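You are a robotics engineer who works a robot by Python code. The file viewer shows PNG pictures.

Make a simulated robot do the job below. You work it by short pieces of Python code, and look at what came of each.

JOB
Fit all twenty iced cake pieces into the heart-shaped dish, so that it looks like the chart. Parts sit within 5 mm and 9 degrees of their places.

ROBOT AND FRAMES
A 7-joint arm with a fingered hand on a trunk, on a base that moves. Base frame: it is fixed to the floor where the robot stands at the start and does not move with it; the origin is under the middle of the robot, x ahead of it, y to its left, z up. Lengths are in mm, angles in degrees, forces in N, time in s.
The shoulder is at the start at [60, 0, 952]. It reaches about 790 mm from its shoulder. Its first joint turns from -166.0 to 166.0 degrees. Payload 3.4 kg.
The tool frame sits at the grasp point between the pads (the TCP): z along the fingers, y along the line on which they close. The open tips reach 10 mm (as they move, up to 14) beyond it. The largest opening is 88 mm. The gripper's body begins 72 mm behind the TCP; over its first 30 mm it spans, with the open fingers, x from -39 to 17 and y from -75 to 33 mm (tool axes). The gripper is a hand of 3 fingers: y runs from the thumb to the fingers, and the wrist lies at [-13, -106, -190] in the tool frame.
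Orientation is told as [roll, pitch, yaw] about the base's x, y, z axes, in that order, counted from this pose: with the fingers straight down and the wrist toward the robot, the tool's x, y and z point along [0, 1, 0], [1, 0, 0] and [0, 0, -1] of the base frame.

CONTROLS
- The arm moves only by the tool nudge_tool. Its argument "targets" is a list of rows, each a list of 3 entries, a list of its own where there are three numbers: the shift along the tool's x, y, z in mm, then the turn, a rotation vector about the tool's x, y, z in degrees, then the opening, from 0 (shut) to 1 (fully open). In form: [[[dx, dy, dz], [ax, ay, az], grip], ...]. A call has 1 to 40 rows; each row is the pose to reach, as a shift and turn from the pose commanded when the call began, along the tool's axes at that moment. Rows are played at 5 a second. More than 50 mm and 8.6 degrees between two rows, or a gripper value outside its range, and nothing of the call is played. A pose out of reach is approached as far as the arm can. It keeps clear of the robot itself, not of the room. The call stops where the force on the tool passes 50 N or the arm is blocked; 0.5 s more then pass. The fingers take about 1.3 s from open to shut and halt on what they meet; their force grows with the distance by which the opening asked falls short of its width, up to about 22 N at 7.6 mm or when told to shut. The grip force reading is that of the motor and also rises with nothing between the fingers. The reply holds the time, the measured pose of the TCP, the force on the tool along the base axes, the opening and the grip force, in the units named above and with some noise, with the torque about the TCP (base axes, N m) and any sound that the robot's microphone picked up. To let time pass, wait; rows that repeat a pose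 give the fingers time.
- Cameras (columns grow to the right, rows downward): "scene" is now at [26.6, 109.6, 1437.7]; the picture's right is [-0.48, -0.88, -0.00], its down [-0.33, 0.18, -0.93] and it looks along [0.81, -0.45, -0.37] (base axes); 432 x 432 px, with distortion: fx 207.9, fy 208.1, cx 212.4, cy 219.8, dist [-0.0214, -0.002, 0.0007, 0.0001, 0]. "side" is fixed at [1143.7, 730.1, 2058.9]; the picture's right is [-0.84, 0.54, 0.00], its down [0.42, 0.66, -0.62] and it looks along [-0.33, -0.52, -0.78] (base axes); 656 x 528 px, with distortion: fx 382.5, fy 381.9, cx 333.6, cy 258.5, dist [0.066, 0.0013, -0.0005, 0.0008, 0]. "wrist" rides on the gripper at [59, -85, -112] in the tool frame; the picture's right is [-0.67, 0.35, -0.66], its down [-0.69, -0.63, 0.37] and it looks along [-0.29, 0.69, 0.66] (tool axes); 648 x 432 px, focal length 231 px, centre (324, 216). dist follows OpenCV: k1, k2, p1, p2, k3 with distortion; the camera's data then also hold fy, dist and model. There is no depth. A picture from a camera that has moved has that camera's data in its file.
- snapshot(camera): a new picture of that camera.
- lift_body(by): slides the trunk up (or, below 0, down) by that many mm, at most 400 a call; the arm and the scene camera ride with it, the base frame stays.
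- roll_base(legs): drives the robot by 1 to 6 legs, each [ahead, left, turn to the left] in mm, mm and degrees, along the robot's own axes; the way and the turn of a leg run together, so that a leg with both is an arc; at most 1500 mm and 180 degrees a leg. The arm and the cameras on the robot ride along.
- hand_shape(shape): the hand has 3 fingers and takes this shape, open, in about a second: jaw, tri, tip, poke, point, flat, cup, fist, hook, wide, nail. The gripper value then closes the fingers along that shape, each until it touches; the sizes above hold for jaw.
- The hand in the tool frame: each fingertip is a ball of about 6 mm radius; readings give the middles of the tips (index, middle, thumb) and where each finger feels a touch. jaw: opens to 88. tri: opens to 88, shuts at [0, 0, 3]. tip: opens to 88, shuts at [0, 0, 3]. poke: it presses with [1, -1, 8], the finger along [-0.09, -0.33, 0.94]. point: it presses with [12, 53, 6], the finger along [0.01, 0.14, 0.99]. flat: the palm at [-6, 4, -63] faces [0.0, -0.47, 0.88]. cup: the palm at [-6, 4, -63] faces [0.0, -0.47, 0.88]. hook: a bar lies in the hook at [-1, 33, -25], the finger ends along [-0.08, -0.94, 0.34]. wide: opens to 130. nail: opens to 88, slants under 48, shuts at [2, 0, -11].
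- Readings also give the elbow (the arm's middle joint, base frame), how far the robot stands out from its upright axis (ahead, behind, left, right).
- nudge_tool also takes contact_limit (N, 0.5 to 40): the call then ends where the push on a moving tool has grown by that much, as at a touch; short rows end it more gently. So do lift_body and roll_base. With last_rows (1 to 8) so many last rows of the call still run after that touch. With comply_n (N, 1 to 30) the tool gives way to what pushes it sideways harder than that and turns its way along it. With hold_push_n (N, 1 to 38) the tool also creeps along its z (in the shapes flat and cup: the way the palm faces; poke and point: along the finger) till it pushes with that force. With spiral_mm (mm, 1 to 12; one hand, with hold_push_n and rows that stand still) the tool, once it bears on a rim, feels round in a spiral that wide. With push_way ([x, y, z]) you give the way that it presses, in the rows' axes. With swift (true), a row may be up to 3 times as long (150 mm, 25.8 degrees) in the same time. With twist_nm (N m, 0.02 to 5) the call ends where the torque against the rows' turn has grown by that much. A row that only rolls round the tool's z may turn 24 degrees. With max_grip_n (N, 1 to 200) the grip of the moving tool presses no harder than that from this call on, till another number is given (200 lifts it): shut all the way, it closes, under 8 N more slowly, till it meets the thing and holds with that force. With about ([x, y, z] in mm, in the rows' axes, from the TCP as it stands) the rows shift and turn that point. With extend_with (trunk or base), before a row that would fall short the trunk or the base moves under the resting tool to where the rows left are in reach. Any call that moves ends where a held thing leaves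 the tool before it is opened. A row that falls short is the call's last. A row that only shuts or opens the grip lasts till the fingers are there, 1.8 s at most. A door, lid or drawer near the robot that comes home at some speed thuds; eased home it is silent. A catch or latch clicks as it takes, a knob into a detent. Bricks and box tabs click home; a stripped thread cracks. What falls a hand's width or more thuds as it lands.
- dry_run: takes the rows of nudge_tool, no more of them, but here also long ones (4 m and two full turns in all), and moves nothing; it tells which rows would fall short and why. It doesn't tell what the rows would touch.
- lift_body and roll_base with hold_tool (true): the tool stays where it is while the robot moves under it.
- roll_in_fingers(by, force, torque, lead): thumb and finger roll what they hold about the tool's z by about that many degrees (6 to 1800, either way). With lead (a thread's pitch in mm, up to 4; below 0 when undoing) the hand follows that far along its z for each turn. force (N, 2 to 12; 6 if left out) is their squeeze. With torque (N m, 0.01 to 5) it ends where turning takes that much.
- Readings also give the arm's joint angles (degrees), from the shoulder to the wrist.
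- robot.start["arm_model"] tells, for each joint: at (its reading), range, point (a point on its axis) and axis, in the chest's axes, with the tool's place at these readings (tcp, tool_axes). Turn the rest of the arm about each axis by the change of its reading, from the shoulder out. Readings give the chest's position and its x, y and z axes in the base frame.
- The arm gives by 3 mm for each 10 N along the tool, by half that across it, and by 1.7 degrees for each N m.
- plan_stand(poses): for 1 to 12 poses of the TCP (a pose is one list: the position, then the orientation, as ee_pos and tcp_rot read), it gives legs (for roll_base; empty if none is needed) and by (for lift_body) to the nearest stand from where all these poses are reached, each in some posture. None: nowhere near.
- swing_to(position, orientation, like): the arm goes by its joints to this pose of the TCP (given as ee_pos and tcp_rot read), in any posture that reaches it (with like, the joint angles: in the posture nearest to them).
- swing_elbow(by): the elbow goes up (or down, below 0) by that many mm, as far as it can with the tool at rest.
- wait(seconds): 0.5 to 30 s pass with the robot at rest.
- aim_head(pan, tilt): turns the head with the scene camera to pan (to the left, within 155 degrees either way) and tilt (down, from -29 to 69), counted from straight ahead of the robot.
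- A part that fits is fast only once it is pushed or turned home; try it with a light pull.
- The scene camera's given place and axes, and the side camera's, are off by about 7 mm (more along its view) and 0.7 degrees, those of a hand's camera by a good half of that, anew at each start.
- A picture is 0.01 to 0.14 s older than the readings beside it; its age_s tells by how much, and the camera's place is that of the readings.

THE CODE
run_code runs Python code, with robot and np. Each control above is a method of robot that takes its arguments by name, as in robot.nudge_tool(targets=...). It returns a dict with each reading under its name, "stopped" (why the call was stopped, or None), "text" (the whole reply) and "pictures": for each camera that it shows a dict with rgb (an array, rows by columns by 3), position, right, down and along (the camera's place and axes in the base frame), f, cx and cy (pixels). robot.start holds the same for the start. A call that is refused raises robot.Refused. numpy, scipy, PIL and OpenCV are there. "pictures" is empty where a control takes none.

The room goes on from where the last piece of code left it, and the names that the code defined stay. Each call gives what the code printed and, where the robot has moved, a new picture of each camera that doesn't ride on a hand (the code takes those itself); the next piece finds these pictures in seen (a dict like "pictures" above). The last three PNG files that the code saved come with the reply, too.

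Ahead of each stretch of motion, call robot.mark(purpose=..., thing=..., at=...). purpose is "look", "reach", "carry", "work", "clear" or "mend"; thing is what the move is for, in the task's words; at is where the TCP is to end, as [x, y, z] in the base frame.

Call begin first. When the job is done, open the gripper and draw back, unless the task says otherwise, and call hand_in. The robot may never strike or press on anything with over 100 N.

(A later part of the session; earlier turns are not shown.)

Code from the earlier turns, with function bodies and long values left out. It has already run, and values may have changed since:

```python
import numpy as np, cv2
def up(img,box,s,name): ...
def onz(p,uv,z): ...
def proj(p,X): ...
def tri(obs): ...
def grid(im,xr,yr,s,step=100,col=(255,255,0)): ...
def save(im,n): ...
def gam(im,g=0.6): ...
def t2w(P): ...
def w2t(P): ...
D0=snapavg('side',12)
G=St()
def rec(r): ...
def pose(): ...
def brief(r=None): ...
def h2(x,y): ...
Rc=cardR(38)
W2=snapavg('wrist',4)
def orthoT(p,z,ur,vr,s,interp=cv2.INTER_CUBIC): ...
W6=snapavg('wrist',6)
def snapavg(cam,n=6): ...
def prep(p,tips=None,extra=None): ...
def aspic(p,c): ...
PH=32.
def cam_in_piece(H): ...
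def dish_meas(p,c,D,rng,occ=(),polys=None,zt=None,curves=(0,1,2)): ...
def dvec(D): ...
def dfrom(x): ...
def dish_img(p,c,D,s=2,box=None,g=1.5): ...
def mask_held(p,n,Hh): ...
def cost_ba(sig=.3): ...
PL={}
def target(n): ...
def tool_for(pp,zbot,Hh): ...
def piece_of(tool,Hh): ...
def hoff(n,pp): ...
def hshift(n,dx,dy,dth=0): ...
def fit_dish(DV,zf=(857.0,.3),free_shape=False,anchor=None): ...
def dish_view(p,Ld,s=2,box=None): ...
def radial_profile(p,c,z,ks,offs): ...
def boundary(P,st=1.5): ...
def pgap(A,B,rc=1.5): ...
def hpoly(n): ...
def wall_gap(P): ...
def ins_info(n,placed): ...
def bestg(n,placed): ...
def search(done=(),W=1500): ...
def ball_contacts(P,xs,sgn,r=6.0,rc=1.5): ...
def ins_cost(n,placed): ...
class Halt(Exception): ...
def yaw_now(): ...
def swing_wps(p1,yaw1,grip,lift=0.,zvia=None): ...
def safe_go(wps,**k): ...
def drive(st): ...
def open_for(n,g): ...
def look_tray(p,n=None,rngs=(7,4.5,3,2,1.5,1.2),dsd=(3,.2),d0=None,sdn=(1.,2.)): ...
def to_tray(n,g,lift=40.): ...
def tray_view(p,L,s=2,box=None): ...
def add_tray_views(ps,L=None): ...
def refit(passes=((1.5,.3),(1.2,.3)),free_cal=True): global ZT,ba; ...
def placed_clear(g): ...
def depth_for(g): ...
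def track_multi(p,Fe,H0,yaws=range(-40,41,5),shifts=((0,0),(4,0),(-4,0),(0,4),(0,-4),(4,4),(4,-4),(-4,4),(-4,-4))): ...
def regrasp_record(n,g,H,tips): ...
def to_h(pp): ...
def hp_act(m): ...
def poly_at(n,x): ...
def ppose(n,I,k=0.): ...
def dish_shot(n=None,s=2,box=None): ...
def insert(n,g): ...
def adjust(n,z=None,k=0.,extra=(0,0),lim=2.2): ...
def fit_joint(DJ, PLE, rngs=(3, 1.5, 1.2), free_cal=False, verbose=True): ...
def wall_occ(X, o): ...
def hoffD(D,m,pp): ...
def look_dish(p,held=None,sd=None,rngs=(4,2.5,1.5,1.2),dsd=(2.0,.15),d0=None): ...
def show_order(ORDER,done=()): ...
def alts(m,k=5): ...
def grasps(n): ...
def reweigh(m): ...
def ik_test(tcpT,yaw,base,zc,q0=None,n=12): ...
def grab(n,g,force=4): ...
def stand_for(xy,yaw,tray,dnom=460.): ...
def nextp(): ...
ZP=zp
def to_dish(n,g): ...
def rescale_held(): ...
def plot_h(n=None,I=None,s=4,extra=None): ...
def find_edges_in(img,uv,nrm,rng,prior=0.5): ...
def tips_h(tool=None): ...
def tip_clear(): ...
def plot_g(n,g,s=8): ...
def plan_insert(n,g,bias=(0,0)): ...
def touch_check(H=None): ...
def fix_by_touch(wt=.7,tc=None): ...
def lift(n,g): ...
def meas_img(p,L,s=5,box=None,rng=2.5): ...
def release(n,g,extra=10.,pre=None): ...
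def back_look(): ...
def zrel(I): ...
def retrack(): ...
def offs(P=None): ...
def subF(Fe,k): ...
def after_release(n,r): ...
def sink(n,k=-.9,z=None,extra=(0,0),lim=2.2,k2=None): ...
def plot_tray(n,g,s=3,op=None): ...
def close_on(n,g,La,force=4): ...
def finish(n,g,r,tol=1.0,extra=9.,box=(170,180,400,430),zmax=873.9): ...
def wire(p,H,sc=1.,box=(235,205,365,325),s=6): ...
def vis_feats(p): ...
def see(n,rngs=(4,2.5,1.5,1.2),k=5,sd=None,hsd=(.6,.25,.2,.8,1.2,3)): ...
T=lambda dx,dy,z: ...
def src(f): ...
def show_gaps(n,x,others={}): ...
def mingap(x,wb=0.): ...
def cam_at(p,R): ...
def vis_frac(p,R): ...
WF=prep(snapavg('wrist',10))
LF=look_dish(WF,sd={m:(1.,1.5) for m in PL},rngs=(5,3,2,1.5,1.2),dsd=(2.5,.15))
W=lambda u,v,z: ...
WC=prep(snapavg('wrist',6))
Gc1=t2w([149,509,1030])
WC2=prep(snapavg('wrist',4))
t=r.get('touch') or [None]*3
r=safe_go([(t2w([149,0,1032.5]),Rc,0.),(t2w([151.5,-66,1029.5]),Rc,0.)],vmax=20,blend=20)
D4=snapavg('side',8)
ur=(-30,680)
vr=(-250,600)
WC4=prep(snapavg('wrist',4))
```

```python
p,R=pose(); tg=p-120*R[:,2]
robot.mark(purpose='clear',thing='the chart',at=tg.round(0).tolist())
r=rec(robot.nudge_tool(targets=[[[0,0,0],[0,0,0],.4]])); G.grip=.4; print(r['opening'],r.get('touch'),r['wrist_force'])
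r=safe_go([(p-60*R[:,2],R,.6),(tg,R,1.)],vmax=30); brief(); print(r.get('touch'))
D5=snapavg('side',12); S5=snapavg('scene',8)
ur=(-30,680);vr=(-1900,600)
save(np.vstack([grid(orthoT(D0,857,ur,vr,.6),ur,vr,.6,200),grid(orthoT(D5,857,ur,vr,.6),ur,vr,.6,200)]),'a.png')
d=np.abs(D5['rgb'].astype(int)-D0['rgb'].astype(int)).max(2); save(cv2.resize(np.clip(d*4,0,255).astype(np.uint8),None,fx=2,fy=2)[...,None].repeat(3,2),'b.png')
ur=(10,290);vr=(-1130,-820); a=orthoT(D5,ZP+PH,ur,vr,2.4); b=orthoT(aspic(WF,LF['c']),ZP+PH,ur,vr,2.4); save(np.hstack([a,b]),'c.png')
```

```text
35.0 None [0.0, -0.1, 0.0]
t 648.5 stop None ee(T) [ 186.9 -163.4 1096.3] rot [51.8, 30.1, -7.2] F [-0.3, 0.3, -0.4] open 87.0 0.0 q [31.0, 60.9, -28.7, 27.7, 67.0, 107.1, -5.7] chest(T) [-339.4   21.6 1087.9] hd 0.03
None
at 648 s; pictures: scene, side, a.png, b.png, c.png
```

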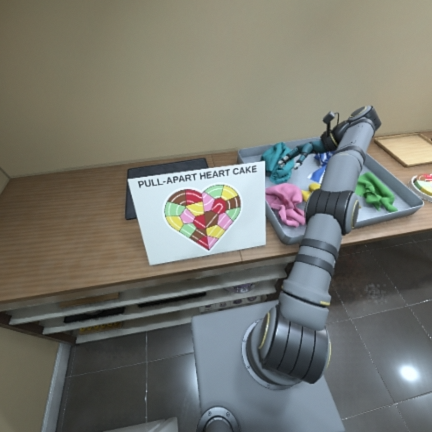

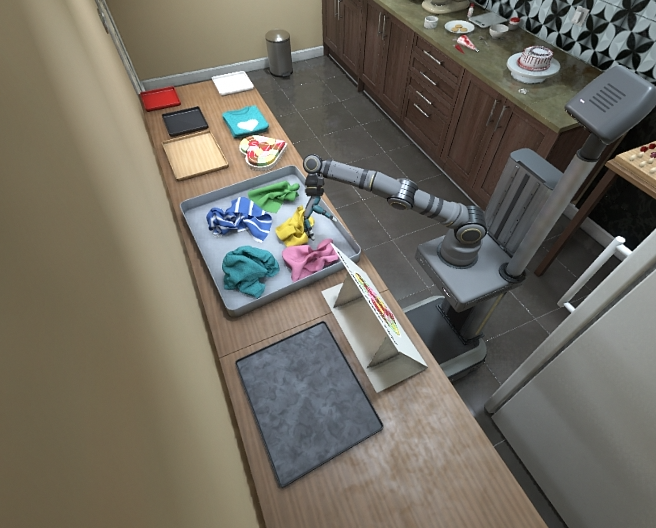

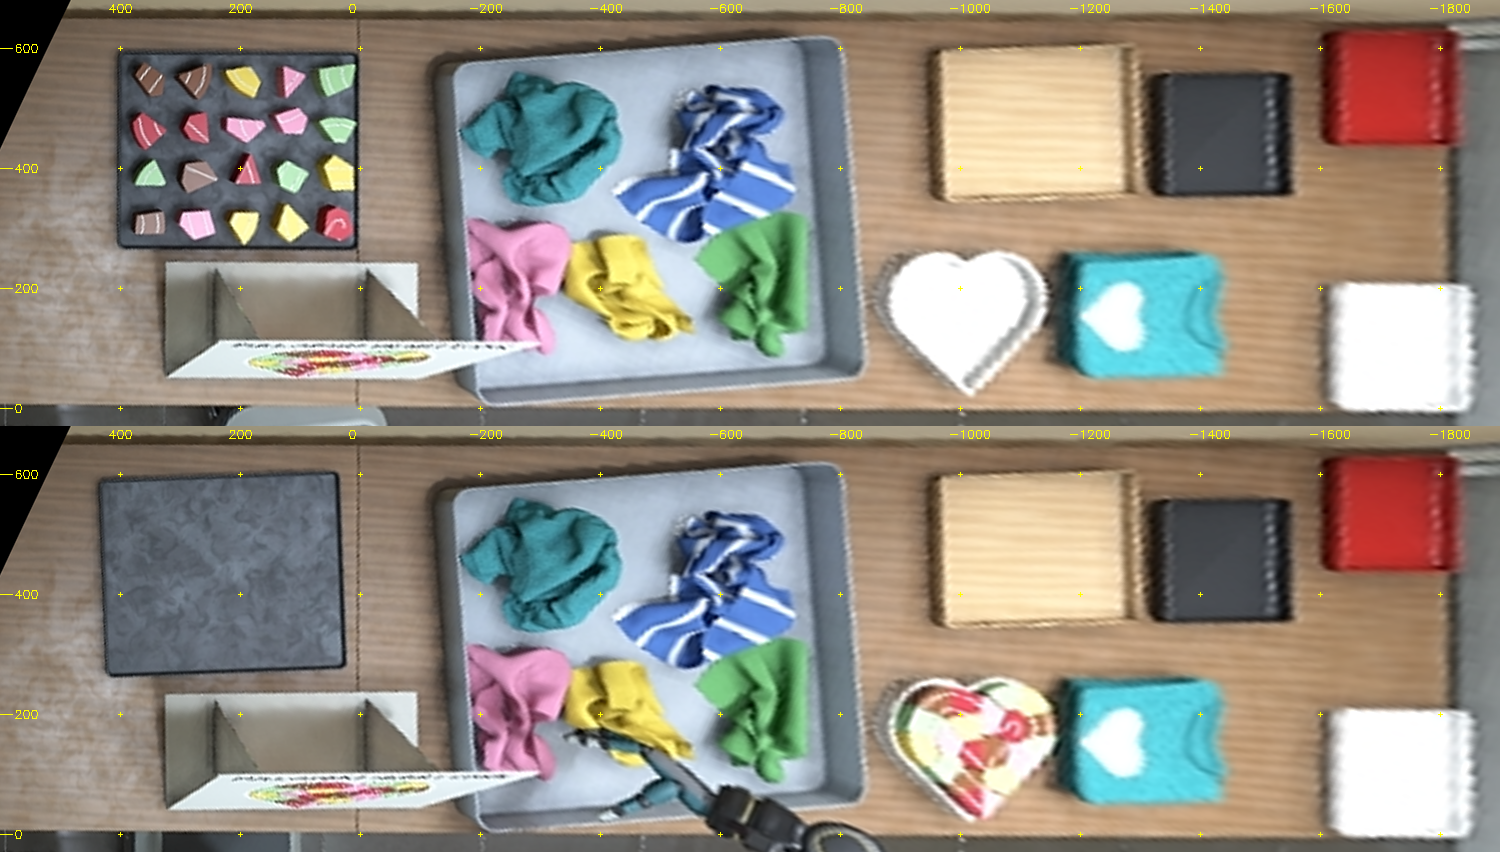

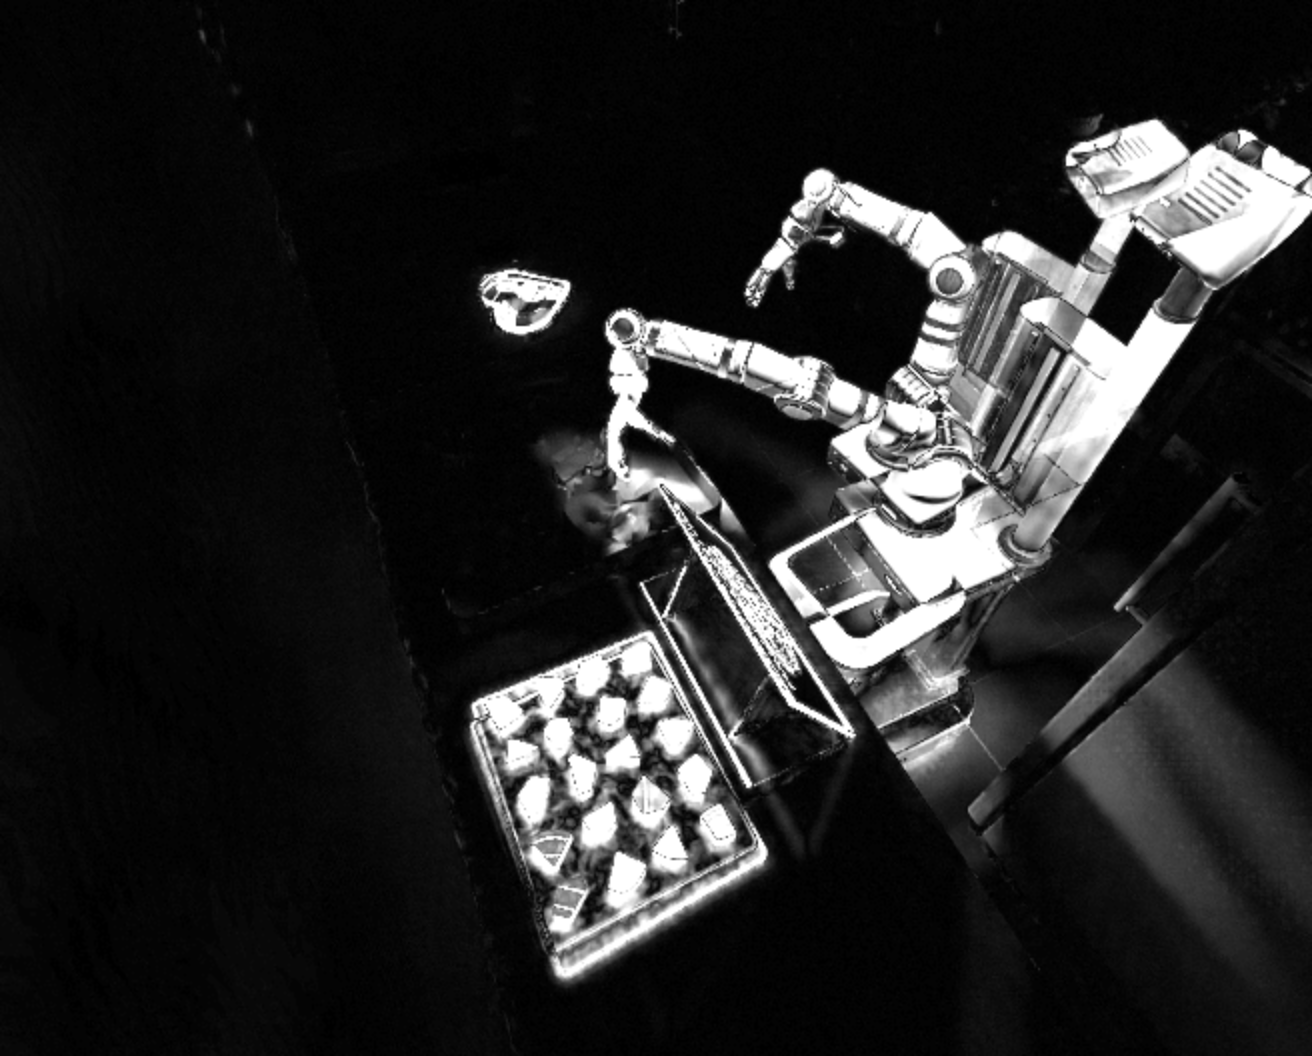

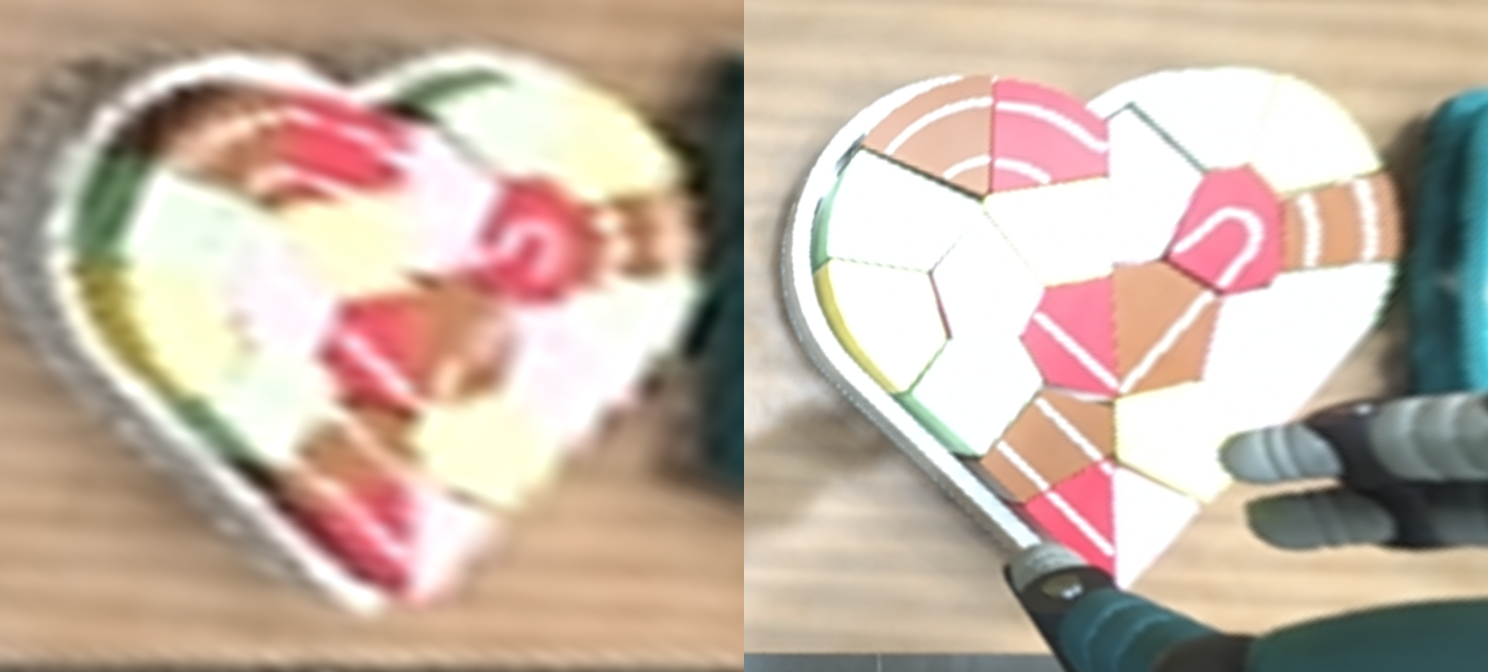

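```python
def card(p,s=2.2):
    a=np.arange(290,10,-1/s); vs=np.arange(280,-40,-1/s); A,V=np.meshgrid(a,vs,indexing='ij')
    P=t2w(np.c_[43+.5*A.ravel(),V.ravel(),858+.866*A.ravel()]); m=proj(p,P).reshape(A.shape+(2,)).astype(np.float32)
    return cv2.remap(p['rgb'],m[...,0],m[...,1],cv2.INTER_CUBIC)
S6=snapavg('scene',12); a=card(S6)
ur=(10,290);vr=(-1130,-820); b=gam(orthoT(D5,ZP+PH,ur,vr,2.2),2.2)
h=min(a.shape[0],b.shape[0]); save(np.hstack([a[:h],b[:h]]),'a.png')
o=np.array([hoff(m,PL[m]) for m in PL]); print(len(o),'max shift',np.linalg.norm(o[:,:2],axis=1).max().round(1),'max turn',np.abs(o[:,2]).max().round(1))
```

```text
20 max shift 3.4 max turn 2.0
at 648 s; pictures: a.png
```

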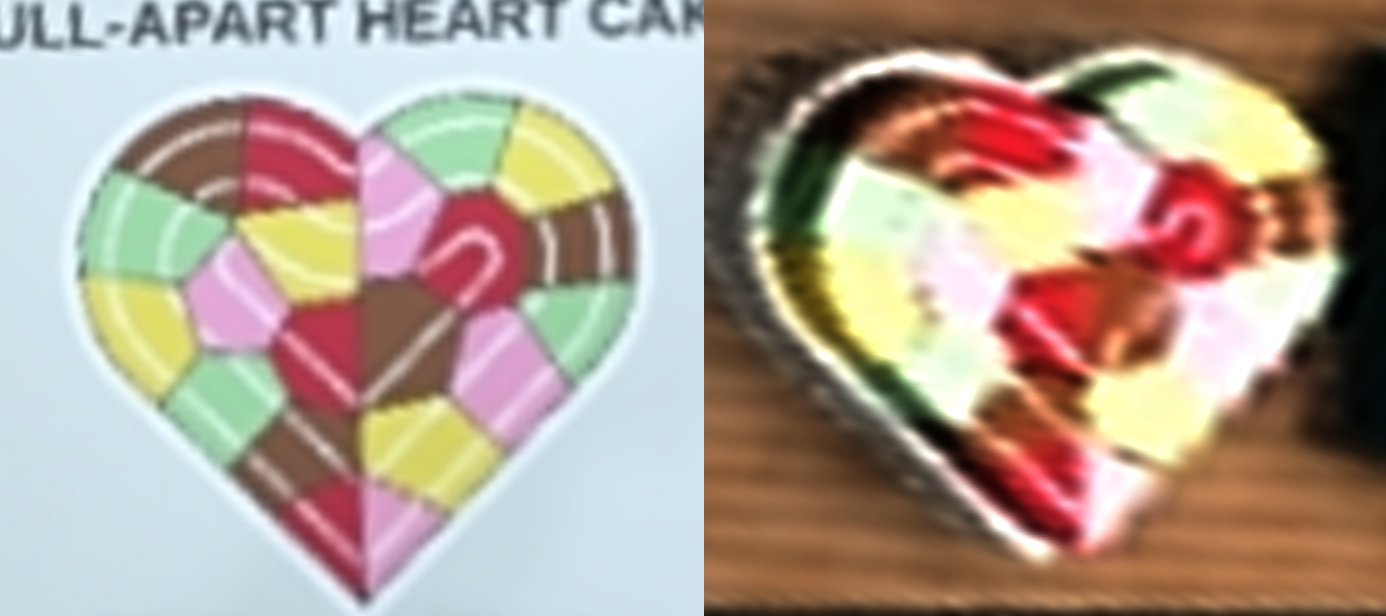

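Request:
hand_in()

```text
Handed in.
```

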